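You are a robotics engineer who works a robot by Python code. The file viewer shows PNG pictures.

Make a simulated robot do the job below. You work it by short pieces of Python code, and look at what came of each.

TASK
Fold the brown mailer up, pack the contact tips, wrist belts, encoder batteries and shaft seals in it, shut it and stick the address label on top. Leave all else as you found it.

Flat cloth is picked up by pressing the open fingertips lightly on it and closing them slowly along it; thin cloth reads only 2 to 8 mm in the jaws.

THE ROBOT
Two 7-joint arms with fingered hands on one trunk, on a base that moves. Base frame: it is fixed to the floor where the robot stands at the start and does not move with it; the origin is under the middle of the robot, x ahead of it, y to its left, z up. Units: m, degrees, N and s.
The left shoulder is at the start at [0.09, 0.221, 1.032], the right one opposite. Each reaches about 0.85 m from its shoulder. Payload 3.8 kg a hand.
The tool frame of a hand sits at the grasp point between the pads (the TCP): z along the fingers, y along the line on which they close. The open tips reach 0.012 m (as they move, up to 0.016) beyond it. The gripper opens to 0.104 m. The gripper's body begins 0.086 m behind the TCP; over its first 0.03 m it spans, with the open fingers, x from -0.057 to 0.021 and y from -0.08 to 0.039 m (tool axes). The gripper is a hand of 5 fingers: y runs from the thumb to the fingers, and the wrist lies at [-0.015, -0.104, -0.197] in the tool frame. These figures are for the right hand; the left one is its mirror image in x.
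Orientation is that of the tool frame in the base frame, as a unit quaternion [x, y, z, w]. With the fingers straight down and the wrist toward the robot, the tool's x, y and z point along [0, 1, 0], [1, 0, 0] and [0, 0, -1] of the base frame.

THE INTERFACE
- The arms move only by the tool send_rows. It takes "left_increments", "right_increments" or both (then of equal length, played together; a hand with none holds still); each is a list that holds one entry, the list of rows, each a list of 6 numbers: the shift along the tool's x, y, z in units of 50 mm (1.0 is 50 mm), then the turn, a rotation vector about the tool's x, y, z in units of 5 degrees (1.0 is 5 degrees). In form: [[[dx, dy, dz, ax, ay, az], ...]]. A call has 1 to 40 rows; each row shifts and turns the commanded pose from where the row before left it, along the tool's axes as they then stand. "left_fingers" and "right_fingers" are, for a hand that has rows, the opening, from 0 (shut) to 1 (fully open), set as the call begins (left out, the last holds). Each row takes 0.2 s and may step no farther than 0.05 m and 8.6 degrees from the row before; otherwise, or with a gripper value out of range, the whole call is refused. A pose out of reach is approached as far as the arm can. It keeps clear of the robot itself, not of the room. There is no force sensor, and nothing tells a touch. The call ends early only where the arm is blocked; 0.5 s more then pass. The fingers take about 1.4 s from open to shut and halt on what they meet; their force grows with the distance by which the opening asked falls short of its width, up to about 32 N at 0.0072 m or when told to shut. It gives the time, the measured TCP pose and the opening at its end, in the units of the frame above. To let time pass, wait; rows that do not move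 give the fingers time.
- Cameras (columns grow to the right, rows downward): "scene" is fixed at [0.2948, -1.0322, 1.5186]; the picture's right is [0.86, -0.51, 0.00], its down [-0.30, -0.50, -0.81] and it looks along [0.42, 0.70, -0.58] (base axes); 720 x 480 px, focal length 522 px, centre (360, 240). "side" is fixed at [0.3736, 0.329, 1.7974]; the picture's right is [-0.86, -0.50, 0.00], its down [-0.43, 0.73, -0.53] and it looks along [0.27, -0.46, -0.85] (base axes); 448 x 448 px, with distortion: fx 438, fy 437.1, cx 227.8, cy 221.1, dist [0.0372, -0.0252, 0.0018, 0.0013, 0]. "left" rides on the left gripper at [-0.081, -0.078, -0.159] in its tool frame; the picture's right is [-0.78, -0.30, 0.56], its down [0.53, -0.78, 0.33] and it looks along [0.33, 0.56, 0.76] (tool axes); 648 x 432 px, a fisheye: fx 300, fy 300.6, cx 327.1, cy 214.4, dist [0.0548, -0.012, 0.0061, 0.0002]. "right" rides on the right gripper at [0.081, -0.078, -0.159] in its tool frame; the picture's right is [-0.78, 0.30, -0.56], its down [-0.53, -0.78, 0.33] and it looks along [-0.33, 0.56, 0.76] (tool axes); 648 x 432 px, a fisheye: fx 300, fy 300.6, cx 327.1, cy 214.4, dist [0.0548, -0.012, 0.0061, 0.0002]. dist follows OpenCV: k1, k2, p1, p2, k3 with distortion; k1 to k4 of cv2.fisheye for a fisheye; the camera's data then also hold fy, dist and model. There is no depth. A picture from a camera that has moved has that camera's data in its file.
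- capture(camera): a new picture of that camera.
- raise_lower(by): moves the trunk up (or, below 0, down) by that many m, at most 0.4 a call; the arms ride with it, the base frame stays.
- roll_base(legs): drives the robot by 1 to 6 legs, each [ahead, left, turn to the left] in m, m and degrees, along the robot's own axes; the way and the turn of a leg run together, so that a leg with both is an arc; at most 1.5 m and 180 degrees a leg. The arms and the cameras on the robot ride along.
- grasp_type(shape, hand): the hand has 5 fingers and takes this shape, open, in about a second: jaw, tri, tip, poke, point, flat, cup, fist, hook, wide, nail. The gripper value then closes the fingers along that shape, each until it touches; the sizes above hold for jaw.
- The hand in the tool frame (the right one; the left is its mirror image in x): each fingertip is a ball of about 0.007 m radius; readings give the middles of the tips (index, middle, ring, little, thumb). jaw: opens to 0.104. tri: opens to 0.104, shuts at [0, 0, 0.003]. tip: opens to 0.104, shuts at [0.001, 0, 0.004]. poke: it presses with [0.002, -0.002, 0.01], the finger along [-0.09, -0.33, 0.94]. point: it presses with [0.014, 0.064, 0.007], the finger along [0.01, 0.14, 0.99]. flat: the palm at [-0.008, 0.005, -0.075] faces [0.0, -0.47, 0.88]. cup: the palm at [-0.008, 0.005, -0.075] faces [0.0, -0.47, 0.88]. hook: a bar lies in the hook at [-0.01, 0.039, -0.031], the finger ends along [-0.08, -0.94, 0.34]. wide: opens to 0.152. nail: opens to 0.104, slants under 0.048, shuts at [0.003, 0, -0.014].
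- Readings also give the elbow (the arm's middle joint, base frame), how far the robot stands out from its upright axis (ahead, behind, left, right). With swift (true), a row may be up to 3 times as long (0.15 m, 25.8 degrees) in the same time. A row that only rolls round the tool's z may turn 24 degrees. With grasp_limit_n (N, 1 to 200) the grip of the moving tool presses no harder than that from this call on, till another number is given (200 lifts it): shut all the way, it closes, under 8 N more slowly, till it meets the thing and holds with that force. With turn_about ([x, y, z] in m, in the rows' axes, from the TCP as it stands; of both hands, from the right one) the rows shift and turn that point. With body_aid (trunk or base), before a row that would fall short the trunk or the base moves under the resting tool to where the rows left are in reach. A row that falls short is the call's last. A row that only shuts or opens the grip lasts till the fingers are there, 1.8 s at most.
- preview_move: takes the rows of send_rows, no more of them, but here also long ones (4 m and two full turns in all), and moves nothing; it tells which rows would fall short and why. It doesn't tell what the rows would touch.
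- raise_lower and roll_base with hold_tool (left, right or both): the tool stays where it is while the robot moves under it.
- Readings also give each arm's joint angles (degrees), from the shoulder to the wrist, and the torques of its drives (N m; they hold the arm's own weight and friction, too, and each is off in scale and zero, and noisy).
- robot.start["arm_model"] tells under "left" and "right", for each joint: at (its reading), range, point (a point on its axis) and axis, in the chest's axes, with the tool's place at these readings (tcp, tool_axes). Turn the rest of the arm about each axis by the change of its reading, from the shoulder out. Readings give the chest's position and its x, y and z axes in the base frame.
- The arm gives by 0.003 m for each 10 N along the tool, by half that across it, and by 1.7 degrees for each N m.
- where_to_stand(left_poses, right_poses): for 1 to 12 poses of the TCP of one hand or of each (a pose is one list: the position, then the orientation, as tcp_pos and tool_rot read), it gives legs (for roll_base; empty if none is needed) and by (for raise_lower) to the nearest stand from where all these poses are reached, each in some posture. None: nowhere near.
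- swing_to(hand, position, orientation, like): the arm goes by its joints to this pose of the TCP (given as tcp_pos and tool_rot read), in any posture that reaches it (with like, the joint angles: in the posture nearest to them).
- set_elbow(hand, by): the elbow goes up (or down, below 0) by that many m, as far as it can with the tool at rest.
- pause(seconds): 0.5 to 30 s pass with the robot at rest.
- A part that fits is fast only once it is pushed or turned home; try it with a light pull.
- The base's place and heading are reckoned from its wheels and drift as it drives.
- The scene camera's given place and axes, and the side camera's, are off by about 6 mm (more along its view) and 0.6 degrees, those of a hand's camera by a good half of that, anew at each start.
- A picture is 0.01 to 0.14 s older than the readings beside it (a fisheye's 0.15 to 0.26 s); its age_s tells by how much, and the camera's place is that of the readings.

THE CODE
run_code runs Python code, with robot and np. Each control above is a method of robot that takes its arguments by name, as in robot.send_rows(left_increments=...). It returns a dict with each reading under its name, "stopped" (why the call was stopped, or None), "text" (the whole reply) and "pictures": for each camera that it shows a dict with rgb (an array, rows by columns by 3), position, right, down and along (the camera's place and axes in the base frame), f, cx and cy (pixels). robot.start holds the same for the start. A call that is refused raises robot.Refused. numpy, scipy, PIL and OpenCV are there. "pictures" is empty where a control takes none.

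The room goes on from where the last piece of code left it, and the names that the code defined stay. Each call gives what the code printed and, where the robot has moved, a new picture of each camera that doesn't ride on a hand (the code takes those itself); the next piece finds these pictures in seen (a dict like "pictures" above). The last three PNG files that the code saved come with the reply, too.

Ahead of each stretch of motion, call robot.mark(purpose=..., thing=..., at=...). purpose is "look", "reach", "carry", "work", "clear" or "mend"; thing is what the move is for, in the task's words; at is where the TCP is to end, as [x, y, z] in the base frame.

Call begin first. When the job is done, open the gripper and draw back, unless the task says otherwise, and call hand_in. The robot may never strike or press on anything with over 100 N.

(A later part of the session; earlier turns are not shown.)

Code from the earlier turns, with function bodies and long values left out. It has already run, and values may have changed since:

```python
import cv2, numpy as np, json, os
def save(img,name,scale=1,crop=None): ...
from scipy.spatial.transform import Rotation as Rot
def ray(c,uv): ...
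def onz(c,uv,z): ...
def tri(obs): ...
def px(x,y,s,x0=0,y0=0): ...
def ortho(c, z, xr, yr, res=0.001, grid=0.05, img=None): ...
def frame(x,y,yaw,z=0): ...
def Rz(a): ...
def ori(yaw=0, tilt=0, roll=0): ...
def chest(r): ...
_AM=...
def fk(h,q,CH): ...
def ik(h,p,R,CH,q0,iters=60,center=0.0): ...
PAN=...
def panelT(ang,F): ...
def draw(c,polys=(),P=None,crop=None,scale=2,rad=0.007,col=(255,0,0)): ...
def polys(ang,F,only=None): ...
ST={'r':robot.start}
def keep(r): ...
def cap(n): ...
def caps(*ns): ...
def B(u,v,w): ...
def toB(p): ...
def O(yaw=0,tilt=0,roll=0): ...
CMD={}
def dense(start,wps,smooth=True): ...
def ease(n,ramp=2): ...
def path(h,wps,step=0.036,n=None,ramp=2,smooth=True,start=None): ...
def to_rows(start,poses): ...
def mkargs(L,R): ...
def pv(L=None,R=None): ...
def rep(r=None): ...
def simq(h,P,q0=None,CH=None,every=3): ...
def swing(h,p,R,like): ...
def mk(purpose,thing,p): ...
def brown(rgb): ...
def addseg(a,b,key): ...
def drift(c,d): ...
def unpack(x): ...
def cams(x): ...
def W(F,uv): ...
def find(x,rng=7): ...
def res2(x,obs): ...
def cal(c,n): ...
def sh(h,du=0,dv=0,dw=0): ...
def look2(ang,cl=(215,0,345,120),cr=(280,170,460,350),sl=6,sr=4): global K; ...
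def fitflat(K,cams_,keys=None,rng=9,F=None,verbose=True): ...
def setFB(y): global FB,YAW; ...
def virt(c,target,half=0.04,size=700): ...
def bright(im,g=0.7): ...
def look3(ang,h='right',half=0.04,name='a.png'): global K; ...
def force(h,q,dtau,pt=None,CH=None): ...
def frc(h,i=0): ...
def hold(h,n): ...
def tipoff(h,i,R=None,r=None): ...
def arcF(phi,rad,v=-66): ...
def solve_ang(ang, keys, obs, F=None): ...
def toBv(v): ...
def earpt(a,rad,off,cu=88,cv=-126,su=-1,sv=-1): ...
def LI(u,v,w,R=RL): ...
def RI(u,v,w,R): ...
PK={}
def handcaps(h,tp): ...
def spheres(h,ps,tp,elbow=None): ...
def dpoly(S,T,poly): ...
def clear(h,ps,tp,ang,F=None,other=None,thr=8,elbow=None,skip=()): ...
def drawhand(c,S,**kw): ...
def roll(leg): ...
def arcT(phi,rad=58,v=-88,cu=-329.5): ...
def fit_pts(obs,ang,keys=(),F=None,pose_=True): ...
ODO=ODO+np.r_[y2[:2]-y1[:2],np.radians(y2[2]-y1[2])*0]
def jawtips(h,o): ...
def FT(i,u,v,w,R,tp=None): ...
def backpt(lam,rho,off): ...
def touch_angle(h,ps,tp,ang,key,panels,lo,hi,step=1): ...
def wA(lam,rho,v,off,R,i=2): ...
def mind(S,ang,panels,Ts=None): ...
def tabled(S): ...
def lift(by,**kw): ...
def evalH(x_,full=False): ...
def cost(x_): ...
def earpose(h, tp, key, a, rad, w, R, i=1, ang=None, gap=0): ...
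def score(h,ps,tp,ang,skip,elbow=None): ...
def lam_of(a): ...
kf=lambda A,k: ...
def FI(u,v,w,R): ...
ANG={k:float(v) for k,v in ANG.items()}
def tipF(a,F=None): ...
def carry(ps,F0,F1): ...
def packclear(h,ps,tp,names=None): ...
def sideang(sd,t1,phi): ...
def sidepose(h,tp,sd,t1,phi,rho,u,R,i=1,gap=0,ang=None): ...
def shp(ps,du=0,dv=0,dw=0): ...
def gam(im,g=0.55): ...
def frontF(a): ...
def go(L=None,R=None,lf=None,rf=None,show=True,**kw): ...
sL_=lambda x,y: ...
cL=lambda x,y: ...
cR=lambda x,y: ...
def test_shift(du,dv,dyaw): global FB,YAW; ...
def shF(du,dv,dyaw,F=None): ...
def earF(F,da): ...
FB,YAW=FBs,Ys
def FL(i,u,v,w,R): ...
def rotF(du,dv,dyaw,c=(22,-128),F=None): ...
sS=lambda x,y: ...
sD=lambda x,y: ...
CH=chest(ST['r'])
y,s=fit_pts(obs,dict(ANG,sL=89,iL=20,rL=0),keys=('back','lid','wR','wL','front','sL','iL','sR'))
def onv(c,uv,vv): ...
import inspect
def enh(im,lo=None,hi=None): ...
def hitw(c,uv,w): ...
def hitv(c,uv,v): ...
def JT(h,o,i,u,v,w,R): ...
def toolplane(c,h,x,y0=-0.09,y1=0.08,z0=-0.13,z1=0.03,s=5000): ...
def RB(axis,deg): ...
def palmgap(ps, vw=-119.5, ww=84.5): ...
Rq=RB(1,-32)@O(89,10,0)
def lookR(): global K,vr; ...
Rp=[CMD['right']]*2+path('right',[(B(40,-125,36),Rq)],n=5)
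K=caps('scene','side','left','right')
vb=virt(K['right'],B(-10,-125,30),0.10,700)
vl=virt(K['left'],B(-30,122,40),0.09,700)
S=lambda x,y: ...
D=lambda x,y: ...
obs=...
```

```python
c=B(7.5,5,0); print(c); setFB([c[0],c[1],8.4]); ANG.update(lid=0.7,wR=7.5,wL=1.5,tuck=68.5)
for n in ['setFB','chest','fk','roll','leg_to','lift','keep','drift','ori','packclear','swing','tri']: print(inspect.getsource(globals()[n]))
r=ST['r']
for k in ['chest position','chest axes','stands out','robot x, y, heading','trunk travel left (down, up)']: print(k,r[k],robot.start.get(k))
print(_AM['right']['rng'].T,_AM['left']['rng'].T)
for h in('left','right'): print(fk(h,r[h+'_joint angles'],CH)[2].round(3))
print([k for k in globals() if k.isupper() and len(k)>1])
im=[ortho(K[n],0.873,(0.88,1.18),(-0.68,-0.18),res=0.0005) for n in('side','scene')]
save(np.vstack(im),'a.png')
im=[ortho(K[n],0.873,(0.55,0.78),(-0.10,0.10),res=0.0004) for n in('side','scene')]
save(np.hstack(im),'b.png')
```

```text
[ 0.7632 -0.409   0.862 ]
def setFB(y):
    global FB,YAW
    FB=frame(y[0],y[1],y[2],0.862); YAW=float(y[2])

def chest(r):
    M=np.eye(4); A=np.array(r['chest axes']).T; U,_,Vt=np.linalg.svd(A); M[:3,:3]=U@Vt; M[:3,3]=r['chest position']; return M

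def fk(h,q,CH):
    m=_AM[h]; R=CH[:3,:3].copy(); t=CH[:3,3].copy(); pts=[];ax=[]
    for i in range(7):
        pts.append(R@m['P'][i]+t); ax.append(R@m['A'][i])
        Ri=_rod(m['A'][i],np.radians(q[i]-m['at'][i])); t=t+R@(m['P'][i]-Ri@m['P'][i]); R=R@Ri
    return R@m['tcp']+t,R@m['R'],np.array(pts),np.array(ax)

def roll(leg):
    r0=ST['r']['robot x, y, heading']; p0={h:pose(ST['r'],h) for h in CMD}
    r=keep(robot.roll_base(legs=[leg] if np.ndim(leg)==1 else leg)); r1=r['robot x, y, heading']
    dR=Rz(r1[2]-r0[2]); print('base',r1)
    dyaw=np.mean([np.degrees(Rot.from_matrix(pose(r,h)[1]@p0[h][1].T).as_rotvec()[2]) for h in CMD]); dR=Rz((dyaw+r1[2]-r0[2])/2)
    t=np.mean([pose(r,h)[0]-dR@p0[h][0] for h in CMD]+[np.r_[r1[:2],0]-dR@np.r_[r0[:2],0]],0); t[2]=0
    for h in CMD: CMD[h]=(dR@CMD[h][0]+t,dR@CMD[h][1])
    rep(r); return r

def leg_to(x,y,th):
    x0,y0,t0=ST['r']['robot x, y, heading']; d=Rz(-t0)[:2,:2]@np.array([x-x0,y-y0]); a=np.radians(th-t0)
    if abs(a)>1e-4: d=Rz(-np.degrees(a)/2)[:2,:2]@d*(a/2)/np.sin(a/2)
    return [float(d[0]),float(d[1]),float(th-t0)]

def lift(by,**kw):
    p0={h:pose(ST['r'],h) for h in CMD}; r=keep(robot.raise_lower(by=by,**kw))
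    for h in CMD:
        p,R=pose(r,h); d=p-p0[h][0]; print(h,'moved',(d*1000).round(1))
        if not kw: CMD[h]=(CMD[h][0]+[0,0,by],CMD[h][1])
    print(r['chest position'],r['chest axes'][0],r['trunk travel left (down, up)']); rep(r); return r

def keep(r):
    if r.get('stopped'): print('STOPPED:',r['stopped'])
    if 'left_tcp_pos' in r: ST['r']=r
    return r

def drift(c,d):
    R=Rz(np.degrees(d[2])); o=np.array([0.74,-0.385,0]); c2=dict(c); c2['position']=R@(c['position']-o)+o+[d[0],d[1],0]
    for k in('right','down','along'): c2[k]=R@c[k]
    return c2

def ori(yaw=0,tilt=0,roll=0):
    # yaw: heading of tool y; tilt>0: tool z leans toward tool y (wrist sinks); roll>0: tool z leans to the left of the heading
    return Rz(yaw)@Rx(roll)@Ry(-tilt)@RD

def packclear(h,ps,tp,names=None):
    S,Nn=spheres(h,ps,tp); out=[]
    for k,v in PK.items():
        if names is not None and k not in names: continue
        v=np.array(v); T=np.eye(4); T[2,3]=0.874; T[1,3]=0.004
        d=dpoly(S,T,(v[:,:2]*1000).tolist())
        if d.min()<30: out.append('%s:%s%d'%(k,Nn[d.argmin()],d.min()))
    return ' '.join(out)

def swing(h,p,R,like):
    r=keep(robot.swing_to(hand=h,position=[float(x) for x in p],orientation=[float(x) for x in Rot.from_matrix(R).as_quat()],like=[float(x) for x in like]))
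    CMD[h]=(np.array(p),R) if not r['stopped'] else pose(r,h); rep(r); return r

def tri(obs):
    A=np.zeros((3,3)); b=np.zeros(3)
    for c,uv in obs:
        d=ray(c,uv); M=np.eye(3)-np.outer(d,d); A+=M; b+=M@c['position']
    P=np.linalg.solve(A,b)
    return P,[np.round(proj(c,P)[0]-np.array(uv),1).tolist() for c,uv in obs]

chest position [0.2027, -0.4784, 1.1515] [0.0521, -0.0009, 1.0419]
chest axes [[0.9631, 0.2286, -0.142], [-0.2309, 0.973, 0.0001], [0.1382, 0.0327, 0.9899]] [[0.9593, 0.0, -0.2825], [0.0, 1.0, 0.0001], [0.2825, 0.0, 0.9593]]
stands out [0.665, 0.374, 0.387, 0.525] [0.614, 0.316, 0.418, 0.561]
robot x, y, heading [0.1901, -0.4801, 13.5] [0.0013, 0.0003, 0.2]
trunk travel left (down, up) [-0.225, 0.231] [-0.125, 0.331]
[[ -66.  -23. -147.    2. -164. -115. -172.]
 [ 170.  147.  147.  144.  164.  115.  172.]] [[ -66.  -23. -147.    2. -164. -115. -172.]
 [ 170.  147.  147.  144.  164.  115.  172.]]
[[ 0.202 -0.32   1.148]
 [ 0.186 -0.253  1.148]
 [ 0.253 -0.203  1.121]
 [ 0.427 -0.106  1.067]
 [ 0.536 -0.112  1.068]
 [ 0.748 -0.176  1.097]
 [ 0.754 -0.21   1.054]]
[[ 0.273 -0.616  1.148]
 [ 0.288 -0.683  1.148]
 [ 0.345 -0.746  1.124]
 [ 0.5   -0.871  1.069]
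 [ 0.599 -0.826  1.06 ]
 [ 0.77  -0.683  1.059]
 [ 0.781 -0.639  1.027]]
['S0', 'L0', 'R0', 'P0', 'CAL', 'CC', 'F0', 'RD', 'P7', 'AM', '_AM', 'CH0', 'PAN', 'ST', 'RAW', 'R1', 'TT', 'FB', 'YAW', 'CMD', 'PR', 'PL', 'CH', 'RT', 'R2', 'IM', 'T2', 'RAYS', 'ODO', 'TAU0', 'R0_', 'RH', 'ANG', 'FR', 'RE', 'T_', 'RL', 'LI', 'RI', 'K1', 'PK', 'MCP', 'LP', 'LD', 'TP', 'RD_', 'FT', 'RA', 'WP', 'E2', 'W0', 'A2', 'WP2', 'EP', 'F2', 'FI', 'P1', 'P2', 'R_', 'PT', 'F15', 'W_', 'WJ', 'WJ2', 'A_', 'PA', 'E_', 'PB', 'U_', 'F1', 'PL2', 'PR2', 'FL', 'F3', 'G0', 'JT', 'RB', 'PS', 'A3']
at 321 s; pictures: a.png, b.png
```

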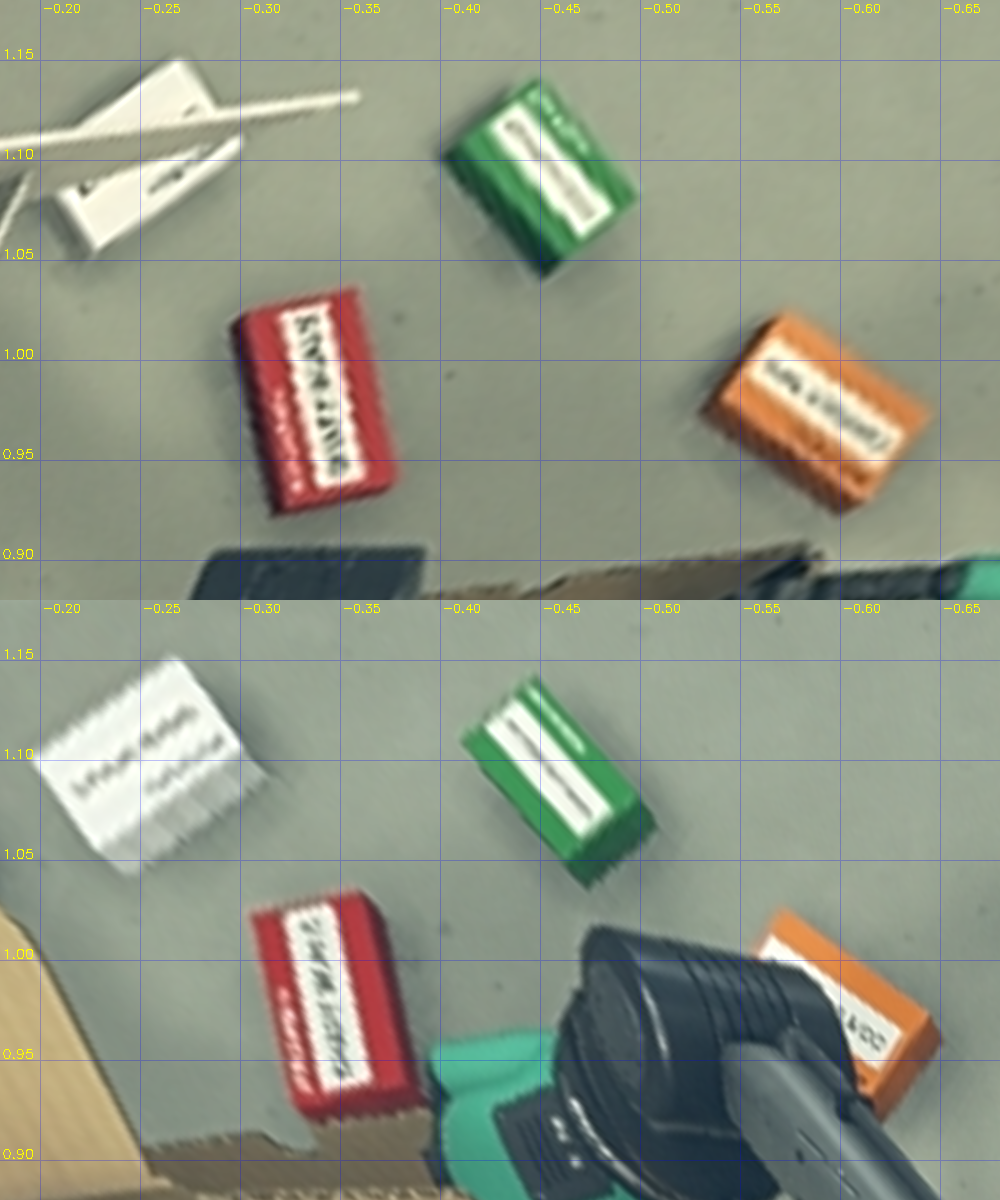

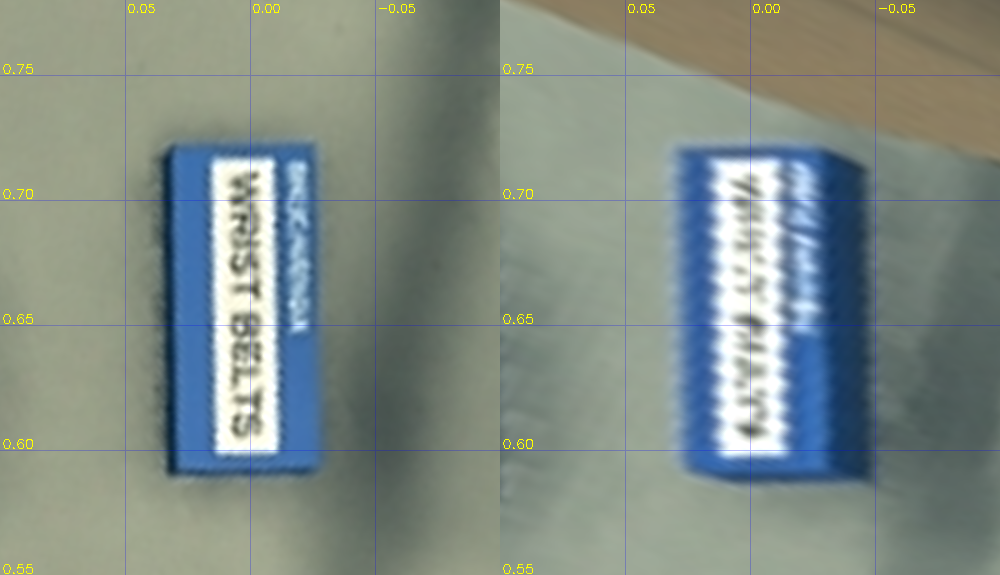

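```python
def rect(c,ax,L,W,z=0.873):
    a=np.array([np.cos(np.radians(ax)),np.sin(np.radians(ax))]); b=np.array([-a[1],a[0]])
    return np.array([np.r_[np.array(c)+sa*a*L/2000+sb*b*W/2000,z] for sa,sb in((1,1),(1,-1),(-1,-1),(-1,1))])
PP={'blue':((0.657,0.001),1.0,130,55),'green':((1.096,-0.455),40,78,48),'red':((0.982,-0.341),11.5,101,55),'orange':((0.977,-0.593),54.5,89,54),'white':((1.102,-0.252),-51,88,55)}
for k in PP: PK[k]=rect(*PP[k])
save(gam(K['side']['rgb'],0.7),'a.png',scale=4,crop=(230,130,448,448))
save(ortho(K['side'],0.20,(-0.1,0.8),(-1.0,0.1),res=0.001,grid=0.1,img=gam(K['side']['rgb'],0.7)),'b.png')
save(gam(K['scene']['rgb'],0.7),'c.png',scale=2)
```

```text
at 321 s; pictures: a.png, b.png, c.png
```

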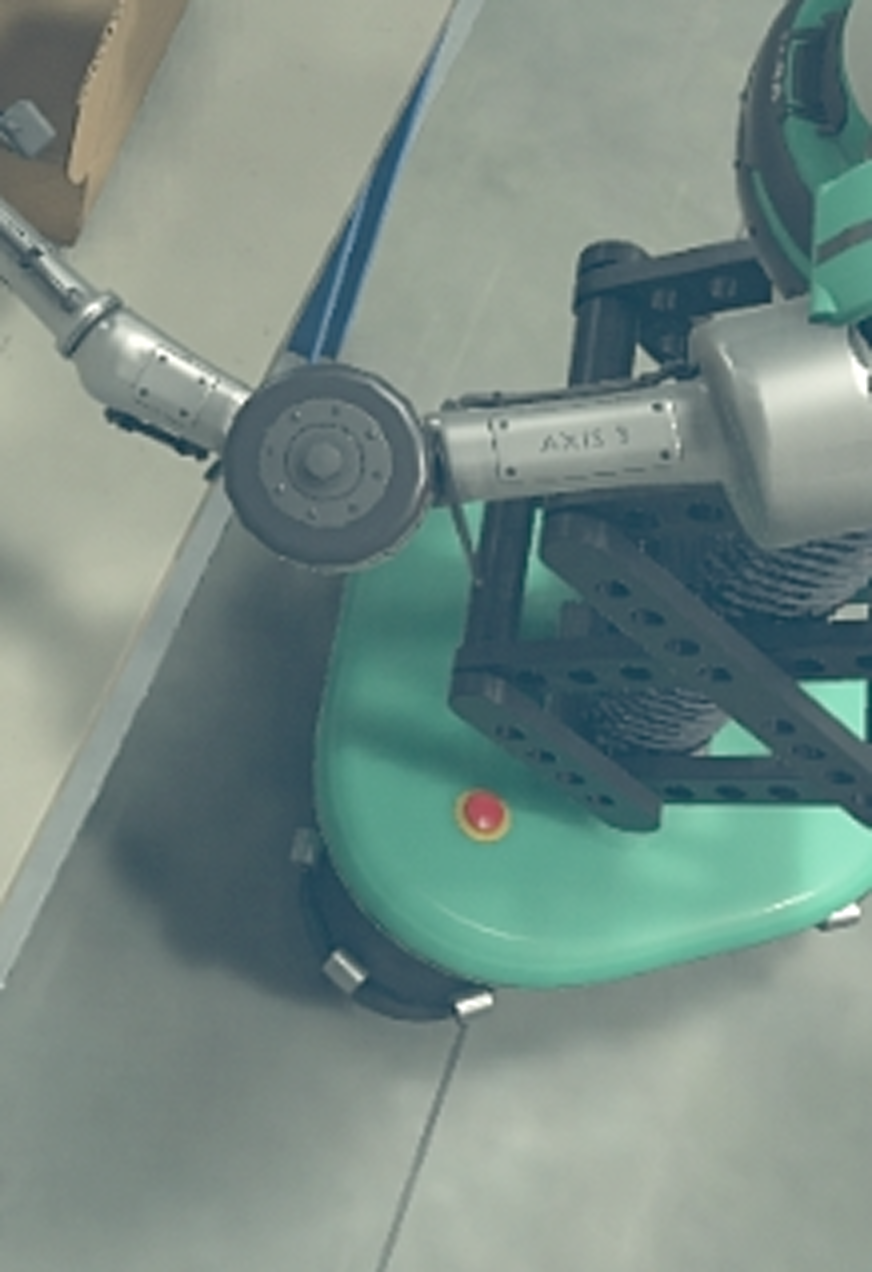

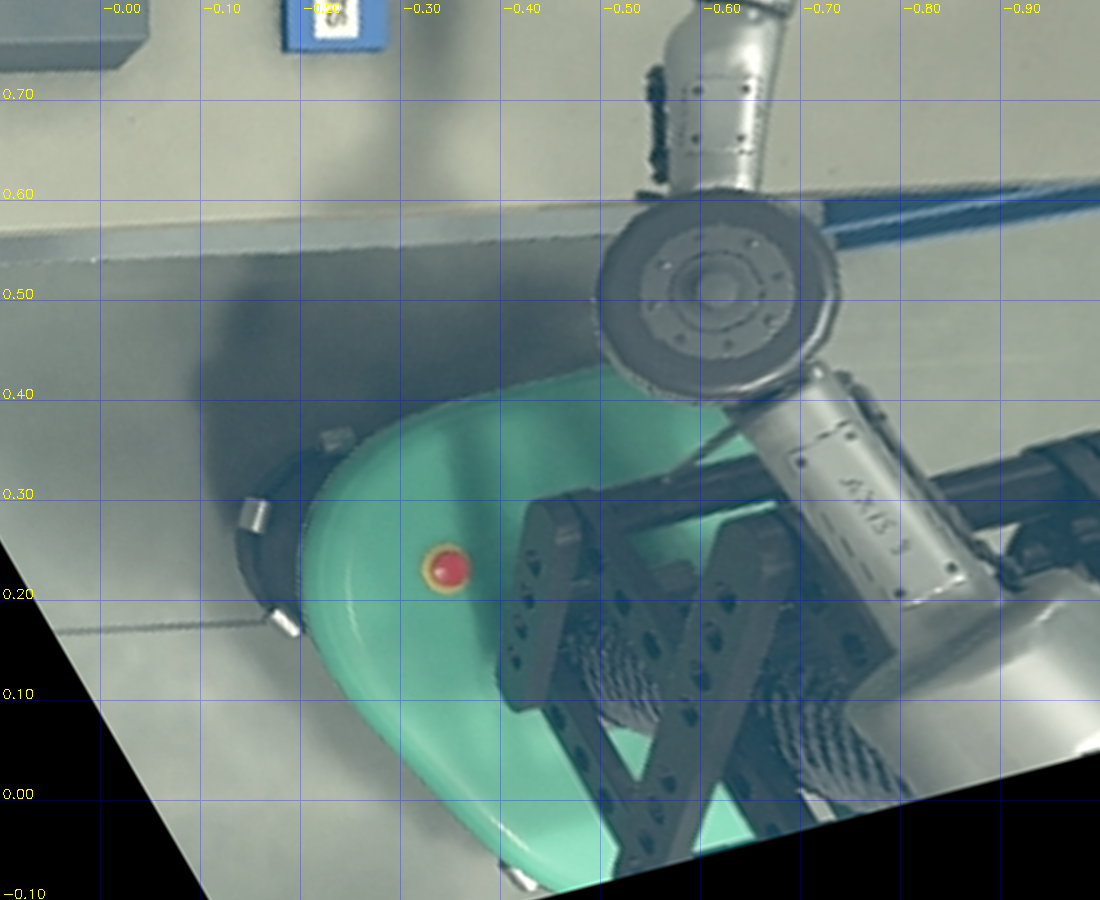

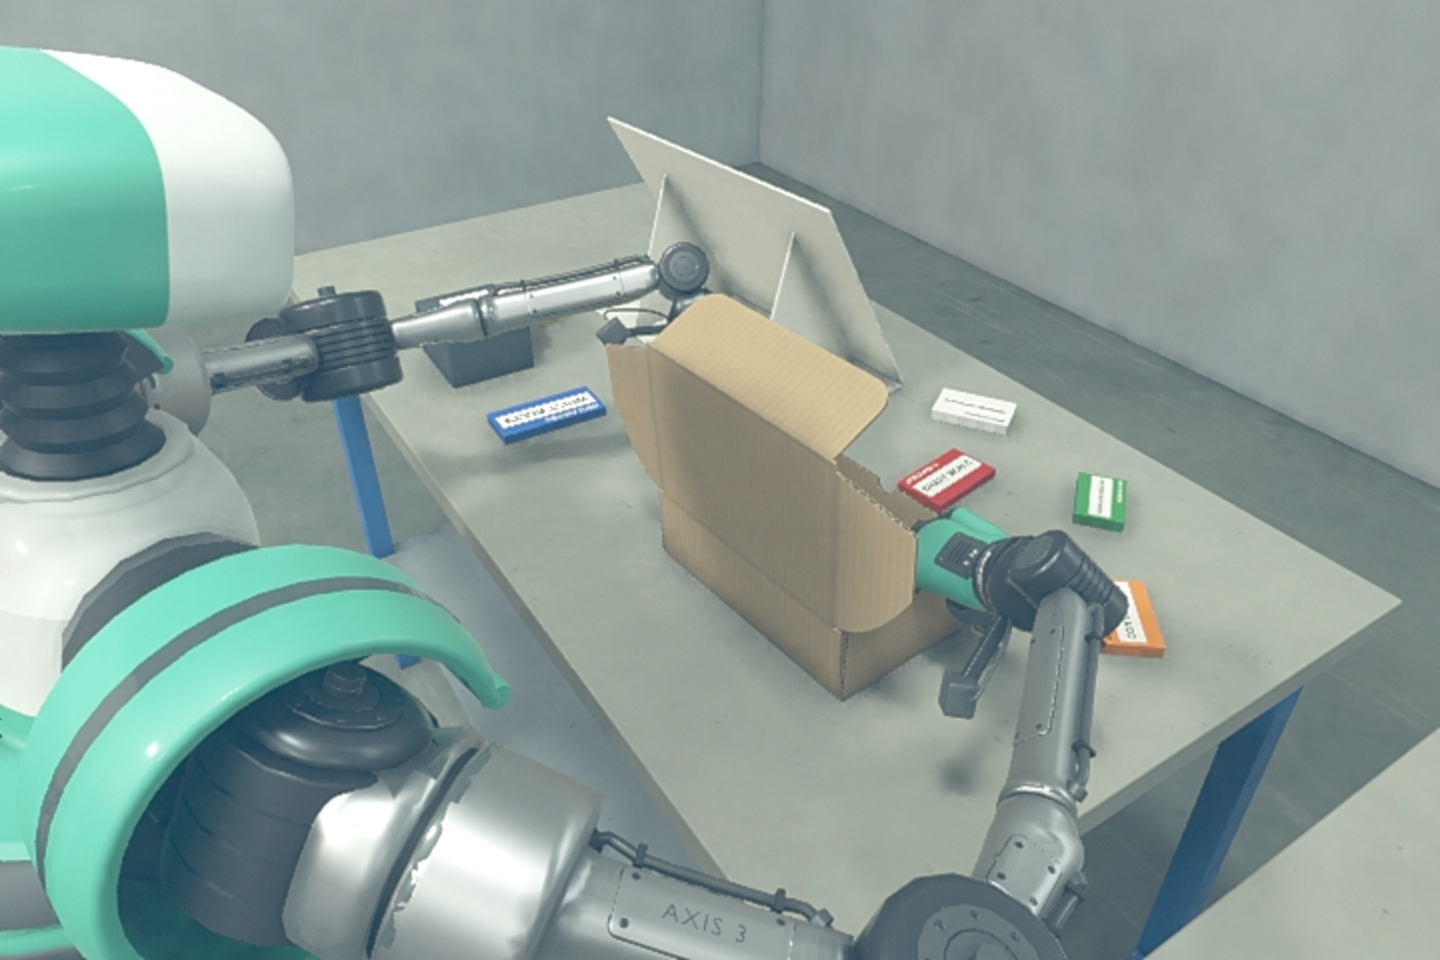

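```python
def chestAt(x,y,th,hh):
    t=hh/0.1; ah=0.052+t*(0.0127-0.052); z=1.0419+t*(1.1515-1.0419); pit=16.4+t*(8.16-16.4)
    M=np.eye(4); M[:3,:3]=Rz(th)@Rot.from_euler('y',pit,degrees=True).as_matrix(); M[:3,3]=np.r_[x,y,0]+Rz(th)@np.array([ah,0,z]); return M
print(np.abs(chestAt(0.1901,-0.4801,13.4,0.1)-CH).max())
STAND=[np.array([(0.888,-0.183,0.862),(0.833,0.232,0.862),(0.98,0.25,0.862),(1.035,-0.165,0.862)]),np.array([(0.929,-0.177,1.125),(0.874,0.242,1.123),(0.98,0.25,0.862),(1.035,-0.165,0.862)])]
def dquad(S,Q):
    o=Q[0]; e1=Q[1]-o; e1/=np.linalg.norm(e1); n=np.cross(e1,Q[3]-o); n/=np.linalg.norm(n); e2=np.cross(n,e1)
    T=np.eye(4); T[:3,:3]=np.c_[e1,e2,n]; T[:3,3]=o
    return dpoly(S,T,[((q-o)@e1*1000,(q-o)@e2*1000) for q in Q])
def armS(h,ps,tp,pts):
    S,Nn=spheres(h,ps,tp,pts[3]); up=[np.r_[pts[1]+(pts[3]-pts[1])*t,0.05] for t in np.linspace(0,1,12)]
    return np.vstack([S,up]),np.r_[Nn,['upper']*12]
def ev(h,ps,tp,CHx,q0,F,ang=None,skip=('base',),center=0.03):
    ang=ANG if ang is None else ang
    q,e,er,pts=ik(h,ps[0],ps[1],CHx,q0,center=center)
    S,Nn=armS(h,ps,tp,pts); Ts=panelT(ang,F); best=(1e9,'')
    for k in PAN:
        if k in skip or k[0]=='e': continue
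        d=dpoly(S,Ts[k],PAN[k][3])
        if d.min()<best[0]: best=(d.min(),k+':'+Nn[d.argmin()])
    for Q in STAND:
        d=dquad(S,Q)
        if d.min()<best[0]: best=(d.min(),'stand:'+Nn[d.argmin()])
    rg=_AM[h]['rng']; mar=np.minimum(q-rg[:,0],rg[:,1]-q)
    return dict(q=q,e=e*1000,er=er,cl=best[0],what=best[1],mar=mar.min(),j=int(mar.argmin())+1,el=pts[3],pts=pts)
def sv(d): return 'e%.0f q%s mar%d(j%d) cl%d %s elz%.2f'%(d['e'],np.round(d['q']).astype(int).tolist(),d['mar'],d['j'],d['cl'],d['what'],d['el'][2])
def BF(F,u,v,w): return (F@np.array([u/1000,v/1000,w/1000,1]))[:3]
qR0=[80,35,-65,60,110,-70,-75]; qL0=[78,22,-61,59,98,-79,-63]
def grasp(k,head,roll=0,along=0,tilt=0,z=0.8725):
    c,ax,L,W=PP[k]; a=np.array([np.cos(np.radians(ax)),np.sin(np.radians(ax)),0])
    return (np.r_[c,z]+a*along/1000,ori(head,tilt,roll))
for stand,bx in [((0.235,-0.48,35,0.0),(0.69,-0.25,25)),((0.235,-0.48,30,0.0),(0.70,-0.25,20)),((0.235,-0.43,30,0.0),(0.70,-0.25,20))]:
    CHx=chestAt(*stand); F=frame(*bx,0.862); print('==',stand,bx)
    for nm,h,ps,o in [('orW','right',grasp('orange',144.5,-20,-8),0.75),('orL','right',grasp('orange',54.5),1),('grL','right',grasp('green',40),0.95),('grW','right',grasp('green',130,-30,-8),0.7),('redW','right',grasp('red',101.5,-15,-10),0.75),
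                      ('blue','left',grasp('blue',-89,15,-10),0.75),
                      ('plR','right',(BF(F,20,-68,11),ori(bx[2]+90)),0.62),('plRL','right',(BF(F,20,-55,24),ori(bx[2]+90)),0.85),('plL','left',(BF(F,10,68,11),ori(bx[2]-90)),0.62)]:
        print(nm,sv(ev(h,ps,jawtips(h,o),CHx,qR0 if h=='right' else qL0,F)))
print(ori(90,0,-20)[:,2])
```

```text
0.00342636918539993
== (0.235, -0.48, 35, 0.0) (0.69, -0.25, 25)
orW e0 q[93, 64, -55, 43, 111, -111, -129] mar3(j6) cl191 wR:upper elz1.01
orL e0 q[79, 88, -55, 84, 104, -63, -27] mar51(j6) cl206 wR:cam elz1.03
grL e0 q[101, 50, -68, 45, 83, -64, -14] mar42(j4) cl140 wR:fore elz1.02
grW e31 q[102, 42, -51, 19, 100, -93, -127] mar17(j4) cl108 wR:fore elz1.03
redW e0 q[94, 52, -62, 69, 99, -70, -60] mar44(j6) cl94 front:palm elz1.00
blue e0 q[91, 34, -55, 65, 106, -98, -96] mar16(j6) cl49 sL:midP elz0.98
plR e0 q[90, 58, -63, 106, 106, -74, -35] mar38(j4) cl0 iR:thbB elz0.99
plRL e0 q[92, 56, -63, 105, 105, -75, -33] mar38(j4) cl4 iR:thb elz1.00
plL e0 q[89, 26, -60, 88, 98, -84, -42] mar31(j6) cl0 iL:thbB elz0.96
== (0.235, -0.48, 30, 0.0) (0.7, -0.25, 20)
orW e0 q[98, 54, -59, 36, 108, -112, -131] mar3(j6) cl192 wR:upper elz1.02
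orL e0 q[85, 78, -58, 81, 99, -66, -25] mar48(j6) cl213 wR:cam elz1.02
grL e0 q[104, 38, -70, 34, 84, -63, -18] mar31(j4) cl126 wR:fore elz1.03
grW e41 q[102, 37, -55, 22, 103, -90, -125] mar19(j4) cl124 wR:fore elz1.03
redW e0 q[96, 42, -64, 62, 98, -71, -62] mar44(j6) cl92 front:palm elz1.00
blue e0 q[88, 44, -53, 72, 108, -97, -94] mar17(j6) cl56 sL:midP elz0.97
plR e0 q[92, 51, -65, 103, 103, -73, -31] mar41(j4) cl0 iR:thbB elz0.99
plRL e0 q[94, 48, -66, 102, 102, -74, -29] mar41(j6) cl4 iR:thb elz1.00
plL e0 q[89, 30, -59, 87, 100, -86, -47] mar29(j6) cl0 iL:thbB elz0.96
== (0.235, -0.43, 30, 0.0) (0.7, -0.25, 20)
orW e0 q[105, 56, -74, 27, 115, -114, -140] mar1(j6) cl148 wR:upper elz1.03
orL e0 q[82, 83, -56, 78, 104, -67, -33] mar47(j6) cl213 wR:cam elz1.02
grL e0 q[102, 45, -68, 39, 85, -64, -20] mar36(j4) cl110 wR:upper elz1.03
grW e41 q[103, 39, -53, 18, 101, -94, -130] mar16(j4) cl88 wR:upper elz1.03
redW e0 q[94, 50, -62, 67, 100, -72, -64] mar42(j6) cl92 front:palm elz1.00
blue e0 q[85, 44, -52, 83, 108, -93, -86] mar21(j6) cl56 sL:midP elz0.97
plR e0 q[89, 60, -63, 109, 106, -73, -35] mar35(j4) cl0 iR:thbB elz0.99
plRL e0 q[91, 58, -63, 108, 106, -74, -32] mar35(j4) cl4 iR:thb elz1.00
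plL e0 q[88, 27, -60, 91, 98, -83, -40] mar32(j6) cl0 iL:thbB elz0.96
[ 0.342  -0.     -0.9397]
at 321 s; pictures: none, as the robot has not moved
```

```python
SK=('base','sR','rR','iR','sL','rL','iL','front')
for stand,bx in [((0.235,-0.48,35,0.0),(0.69,-0.25,25)),((0.235,-0.48,35,0.0),(0.69,-0.25,32)),((0.235,-0.48,30,0.0),(0.69,-0.26,26)),((0.235,-0.48,30,0.0),(0.67,-0.27,28)),((0.235,-0.48,30,0.03),(0.67,-0.27,28))]:
    CHx=chestAt(*stand); F=frame(*bx,0.862); print('==',stand,bx)
    for nm,h,u,v,yw,o in [('R len','right',22,-50,100,0.95),('R wid','right',22,-58,100,0.62),('L wid','left',22,58,-100,0.62)]:
        out=[]
        for w in (15,55,105):
            d=ev(h,(BF(F,u,v,w),ori(bx[2]+yw)),jawtips(h,o),CHx,qR0 if h=='right' else qL0,F,skip=SK); out.append('%d %s'%(d['cl'],d['what']))
            if w==15: s=sv(d); el=np.linalg.inv(F)@np.r_[d['el'],1]
        print(nm,out,s,(el[:3]*1000).round())
    for nm,h,ps,o in [('grL','right',grasp('green',40),0.95),('orW','right',grasp('orange',134,-25,-8),0.8),('blue','left',grasp('blue',-89,10,15),0.75)]:
        print(nm,sv(ev(h,ps,jawtips(h,o),CHx,qR0 if h=='right' else qL0,F)))
```

```text
== (0.235, -0.48, 35, 0.0) (0.69, -0.25, 25)
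R len ['24 wR:cam', '27 wR:cam', '13 tuck:cam'] e0 q[91, 52, -64, 100, 109, -79, -44] mar36(j6) cl24 wR:cam elz0.99 [-151. -393.  128.]
R wid ['23 wR:cam', '26 wR:cam', '21 tuck:cam'] e0 q[91, 53, -63, 100, 109, -79, -45] mar36(j6) cl23 wR:cam elz0.99 [-154. -398.  128.]
L wid ['28 wL:cam', '31 wL:cam', '21 tuck:cam'] e0 q[92, 20, -61, 78, 102, -89, -54] mar26(j6) cl28 wL:cam elz0.97 [-200.  341.  111.]
grL e0 q[101, 50, -68, 45, 83, -64, -14] mar42(j4) cl140 wR:fore elz1.02
orW e0 q[81, 74, -49, 58, 120, -97, -121] mar17(j6) cl218 wR:upper elz1.01
blue e0 q[97, 25, -59, 50, 104, -102, -99] mar12(j6) cl38 sL:midP elz1.00
== (0.235, -0.48, 35, 0.0) (0.69, -0.25, 32)
R len ['24 wR:cam', '27 wR:cam', '13 tuck:cam'] e0 q[92, 48, -64, 95, 111, -83, -51] mar32(j6) cl24 wR:cam elz0.99 [-185. -359.  127.]
R wid ['23 wR:cam', '26 wR:cam', '21 tuck:cam'] e0 q[92, 49, -63, 95, 111, -83, -52] mar31(j6) cl23 wR:cam elz0.99 [-189. -363.  128.]
L wid ['28 wL:cam', '31 wL:cam', '21 tuck:cam'] e0 q[90, 24, -60, 85, 99, -85, -46] mar29(j6) cl28 wL:cam elz0.97 [-164.  380.  105.]
grL e0 q[101, 50, -68, 45, 83, -64, -14] mar42(j4) cl133 wR:fore elz1.02
orW e0 q[81, 74, -49, 58, 120, -97, -121] mar17(j6) cl234 wR:upper elz1.01
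blue e0 q[97, 25, -59, 50, 104, -102, -99] mar12(j6) cl28 sL:midP elz1.00
== (0.235, -0.48, 30, 0.0) (0.69, -0.26, 26)
R len ['24 wR:cam', '27 wR:cam', '13 tuck:cam'] e0 q[93, 44, -65, 96, 108, -80, -47] mar34(j6) cl24 wR:cam elz0.99 [-164. -381.  127.]
R wid ['23 wR:cam', '26 wR:cam', '21 tuck:cam'] e0 q[92, 45, -65, 96, 109, -81, -47] mar34(j6) cl23 wR:cam elz0.99 [-167. -386.  127.]
L wid ['28 wL:cam', '31 wL:cam', '21 tuck:cam'] e0 q[89, 29, -59, 86, 101, -87, -49] mar27(j6) cl28 wL:cam elz0.97 [-179.  364.  104.]
grL e0 q[104, 38, -70, 34, 84, -63, -18] mar31(j4) cl112 wR:fore elz1.03
orW e0 q[87, 65, -52, 54, 115, -99, -120] mar16(j6) cl222 wR:upper elz1.00
blue e0 q[94, 35, -57, 59, 106, -102, -95] mar13(j6) cl46 sL:midP elz0.99
== (0.235, -0.48, 30, 0.0) (0.67, -0.27, 28)
R len ['24 wR:cam', '27 wR:cam', '13 tuck:cam'] e0 q[92, 46, -65, 100, 109, -80, -46] mar34(j6) cl24 wR:cam elz0.99 [-161. -383.  125.]
R wid ['23 wR:cam', '26 wR:cam', '21 tuck:cam'] e0 q[92, 47, -64, 100, 110, -81, -47] mar34(j6) cl23 wR:cam elz0.99 [-165. -388.  125.]
L wid ['28 wL:cam', '31 wL:cam', '21 tuck:cam'] e0 q[87, 32, -58, 94, 101, -85, -43] mar29(j6) cl28 wL:cam elz0.96 [-154.  386.   98.]
grL e0 q[104, 38, -70, 34, 84, -63, -18] mar31(j4) cl107 wR:fore elz1.03
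orW e0 q[87, 65, -52, 54, 115, -99, -120] mar16(j6) cl207 wR:upper elz1.00
blue e0 q[94, 35, -57, 59, 106, -102, -95] mar13(j6) cl45 sL:midP elz0.99
== (0.235, -0.48, 30, 0.03) (0.67, -0.27, 28)
R len ['24 wR:cam', '27 wR:cam', '13 tuck:cam'] e0 q[87, 45, -67, 98, 107, -78, -49] mar37(j6) cl24 wR:cam elz1.01 [-172. -380.  149.]
R wid ['23 wR:cam', '26 wR:cam', '21 tuck:cam'] e0 q[87, 46, -67, 98, 108, -78, -50] mar37(j6) cl23 wR:cam elz1.01 [-175. -385.  149.]
L wid ['28 wL:cam', '31 wL:cam', '21 tuck:cam'] e0 q[82, 32, -60, 92, 99, -83, -47] mar32(j6) cl28 wL:cam elz0.98 [-168.  383.  121.]
grL e0 q[100, 32, -70, 22, 87, -59, -24] mar20(j4) cl79 wR:fore elz1.06
orW e0 q[83, 62, -54, 49, 115, -96, -124] mar18(j6) cl208 wR:upper elz1.03
blue e0 q[89, 33, -58, 54, 104, -100, -100] mar15(j6) cl45 sL:midP elz1.02
at 321 s; pictures: none, as the robot has not moved
```

```python
save(gam(K['side']['rgb'],0.8),'a.png',scale=4,crop=(150,0,448,150))
save(gam(K['scene']['rgb'],0.8),'b.png',scale=4,crop=(520,300,720,480))
save(gam(K['left']['rgb'],0.8),'c.png',scale=4,crop=(100,0,360,200))
```

```text
at 321 s; pictures: a.png, b.png, c.png
```

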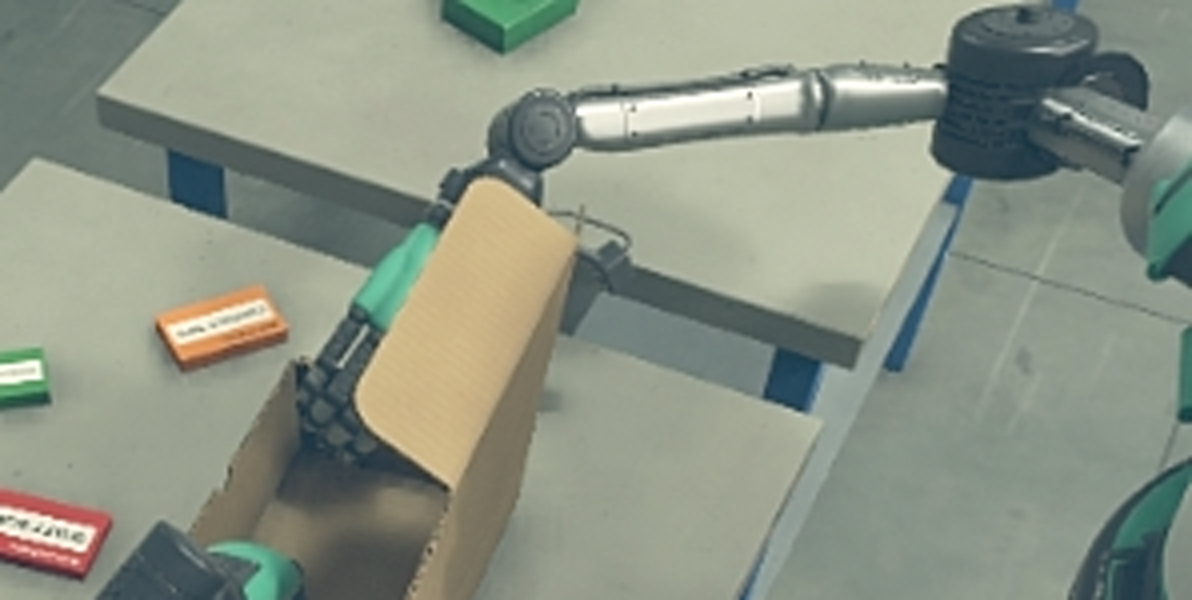

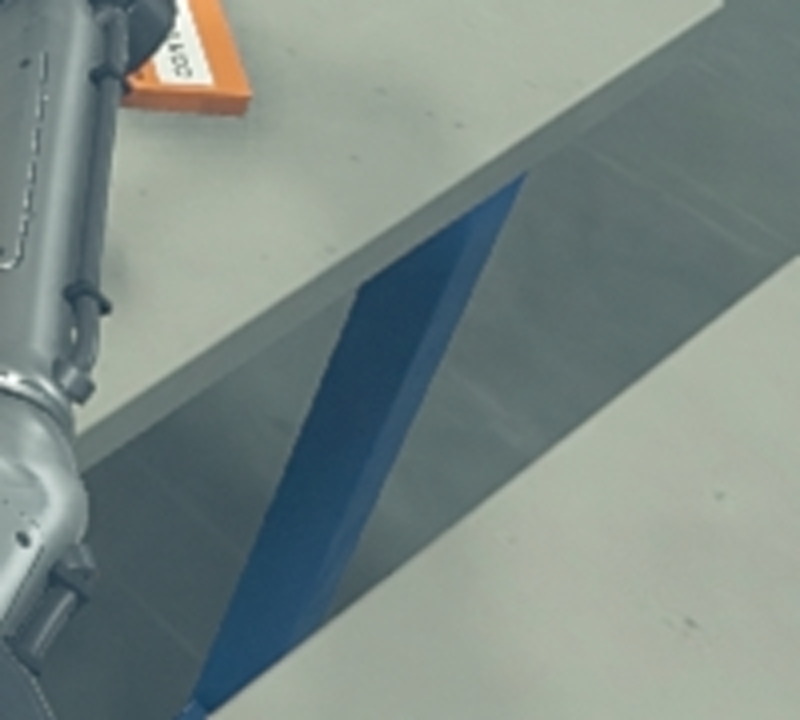

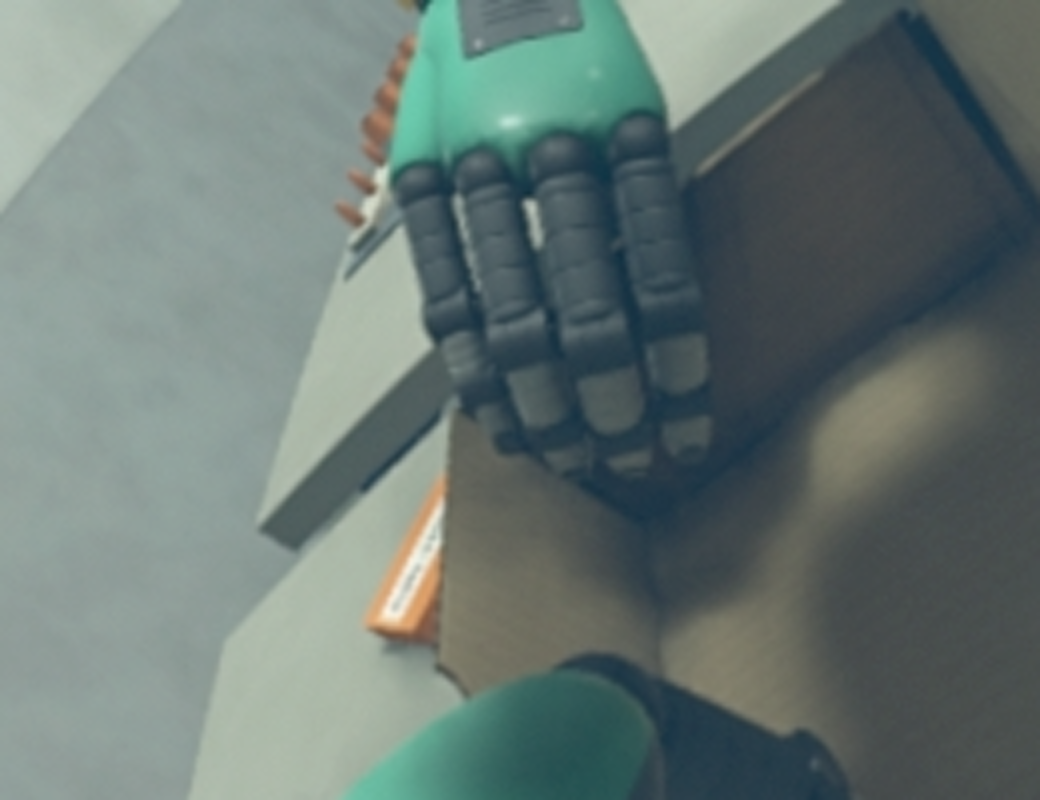

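```python
a1,a2=px(98,93,4,150,0),px(861,342,4,150,0); b1,b2=px(330,622,4,520,300),px(798,256,4,520,300)
n=np.cross(ray(K['scene'],b1),ray(K['scene'],b2))
for a in(a1,a2):
    d=ray(K['side'],a); o=K['side']['position']; t=((K['scene']['position']-o)@n)/(d@n); print(o+t*d)
print(tri([(K['side'],a1),(K['left'],px(259,527,4,100,0))]))
print('own corner',onz(K['side'],px(820,422,4,150,0),0.86),'green block',onz(K['side'],px(503,52,4,150,0),0.86))
```

```text
[ 1.2351 -0.8073  0.8572]
[ 0.5418 -0.8396  0.855 ]
(array([ 1.2406, -0.8193,  0.8499]), [[0.8, -0.4], [-0.3, 1.1]])
own corner [ 0.5363 -0.7345  0.86  ] green block [ 0.9526 -1.0349  0.86  ]
at 321 s; pictures: none, as the robot has not moved
```

```python
print(toB(CMD['right'][0]),toB(CMD['left'][0]))
p0,R0_=CMD['right']
Rp=path('right',[(p0+[0,0,0.035]+B(0,-3,0)-B(0,0,0),RB(1,-24)@O(92,9,0)),(B(42,-140,112),RB(1,-14)@O(90,8,0)),(B(48,-215,140),O(65,5,-5)),(np.array([0.83,-0.70,1.03]),ori(42,0,0))],step=0.034)
Lp=path('left',[(B(24,125,37),O(-90,1,0))],n=4)
def chk(h,P,o,F=None,ang=None,skip=('base',),CHx=None,q=None,every=1):
    q=ST['r'][h+'_joint angles'] if q is None else q; F=FB if F is None else F
    for i,ps in enumerate(P):
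        d=ev(h,ps,jawtips(h,o) if np.isscalar(o) else o,CH if CHx is None else CHx,q,F,ang,skip,center=0); q=d['q']
        if i%every==0 or i==len(P)-1: print(i,(np.linalg.inv(F)@np.r_[ps[0],1]*1000)[:3].round(),sv(d))
    return q
CH=chest(ST['r'])
chk('right',Rp,0.5); chk('left',Lp,0.35); r=pv(Lp,Rp)
```

```text
[  41.9 -127.3   36. ] [  9.8 119.   37. ]
0 [  42. -128.   44.] e0 q[70, 57, -64, 87, 113, -50, -89] mar50(j5) cl12 iR:idxP elz1.07
1 [  42. -129.   61.] e0 q[74, 56, -65, 86, 112, -54, -83] mar51(j5) cl16 front:litD elz1.08
2 [  42. -133.   87.] e0 q[79, 54, -66, 82, 112, -61, -77] mar51(j5) cl13 iR:idxD elz1.09
3 [  42. -139.  111.] e0 q[83, 51, -66, 77, 114, -68, -72] mar46(j6) cl21 rR:idxD elz1.10
4 [  43. -150.  120.] e0 q[84, 52, -66, 78, 113, -68, -66] mar46(j6) cl27 rR:idxD elz1.11
5 [  45. -166.  127.] e0 q[85, 54, -67, 78, 111, -68, -61] mar47(j6) cl33 rR:idxD elz1.11
6 [  48. -185.  132.] e0 q[86, 56, -67, 78, 110, -68, -55] mar47(j6) cl43 rR:idxD elz1.12
7 [  49. -204.  137.] e0 q[87, 58, -68, 78, 109, -68, -50] mar47(j6) cl57 rR:idxD elz1.12
8 [  47. -221.  142.] e0 q[88, 60, -68, 79, 107, -68, -44] mar47(j6) cl73 sR:idxD elz1.13
9 [  44. -237.  148.] e0 q[89, 62, -69, 81, 105, -67, -38] mar47(j6) cl89 sR:idxD elz1.13
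10 [  41. -252.  153.] e0 q[90, 64, -69, 83, 103, -67, -31] mar48(j6) cl104 wR:cam elz1.14
11 [  36. -268.  158.] e0 q[91, 66, -70, 85, 100, -67, -25] mar48(j6) cl111 wR:cam elz1.14
12 [  31. -283.  163.] e0 q[92, 69, -70, 86, 98, -68, -19] mar47(j6) cl119 wR:cam elz1.14
13 [  26. -293.  166.] e0 q[93, 70, -71, 88, 96, -68, -14] mar46(j6) cl124 wR:cam elz1.14
14 [  24. -298.  168.] e0 q[93, 71, -71, 88, 95, -68, -12] mar46(j6) cl126 wR:cam elz1.15
0 [ 12. 120.  37.] e0 q[79, 22, -62, 58, 98, -79, -64] mar35(j6) cl7 wL:cam elz1.07
1 [ 17. 122.  37.] e0 q[79, 21, -62, 55, 98, -80, -66] mar34(j6) cl9 sL:thb elz1.07
2 [ 22. 124.  37.] e0 q[80, 19, -62, 52, 98, -81, -68] mar33(j6) cl11 sL:thb elz1.07
3 [ 24. 125.  37.] e0 q[81, 19, -62, 51, 98, -82, -69] mar33(j6) cl12 iL:litP elz1.07
every row is in reach
at 321 s; pictures: scene, side
```

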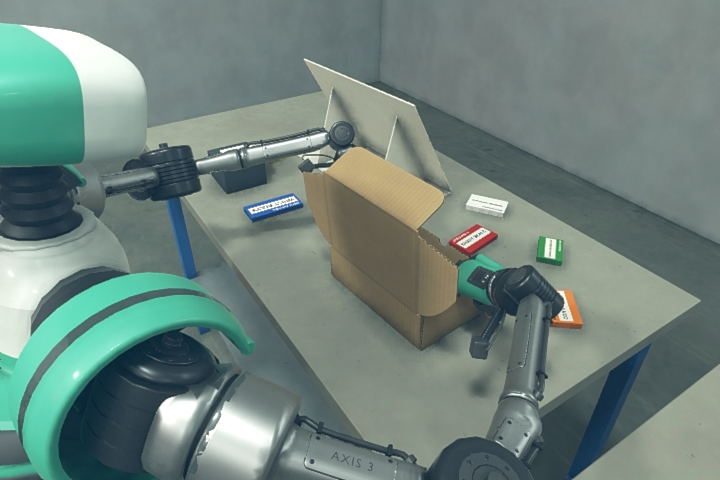

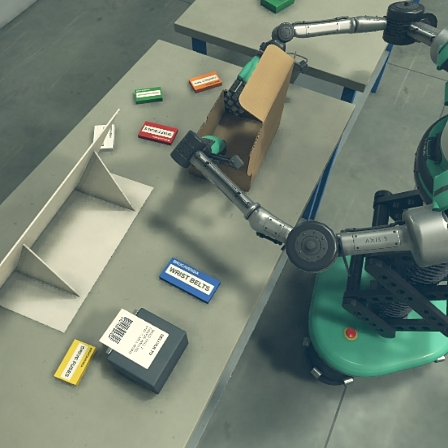

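```python
Rp=path('right',[(p0+[0,0,0.035]+B(0,-3,0)-B(0,0,0),RB(1,-24)@O(92,9,0)),(B(42,-140,114),RB(1,-14)@O(90,8,0)),(B(48,-235,145),O(65,5,-5)),(np.array([0.865,-0.79,1.035]),ori(38,0,0))],step=0.038)
r=pv(Lp,Rp); print(len(Rp))
if 'every' in r['text']:
    mk('reach','contact tips',Rp[-1][0]); go(Lp,Rp)
    K=caps('left','right','side','scene')
    save(np.hstack([K['left']['rgb'],K['right']['rgb']]),'a.png')
    save(np.hstack([draw(K['scene'],polys(ANG,FB),crop=(280,130,520,370),scale=4),draw(K['side'],polys(ANG,FB),crop=(160,35,320,195),scale=6)]),'b.png')
```

```text
every row is in reach
14
["left joints allow a turn about the tool's z of: [20.0, -190.0]", "right joints allow a turn about the tool's z of: [160.0, -40.0]"]
left tcpB [ 22.  124.9  39.7] err [-2.  -0.1  2.7] rot [-0.4  0.2  0.2] gap 0.0367 idx [16.3 99.5 36.1] thb [ 21.9 150.5  36.7]
    q [80.3, 18.7, -61.6, 50.9, 98.4, -81.6, -68.8] tau [18.82, 0.75, 4.23, 2.11, 0.47, 0.28, 0.0] elb [-278.1  329.5  212.6] tips [[-5.7, 25.3, 4.2], [0.0, -25.6, 2.4]]
right tcpB [  46.  -392.8  172.4] err [ 1.  -1.1 -0.6] rot [0.2 0.1 0.2] gap 0.0524 idx [  72.2 -371.8  168.5] thb [  16.1 -409.5  168.8]
    q [93.5, 69.3, -68.9, 70.0, 98.5, -71.8, -25.6] tau [11.93, 1.06, 8.8, 1.88, 0.47, 0.74, 0.11] elb [-353.7 -456.5  289.2] tips [[5.3, 33.2, 3.9], [0.3, -34.2, 3.6]]
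at 325 s; pictures: scene, side, a.png, b.png
```

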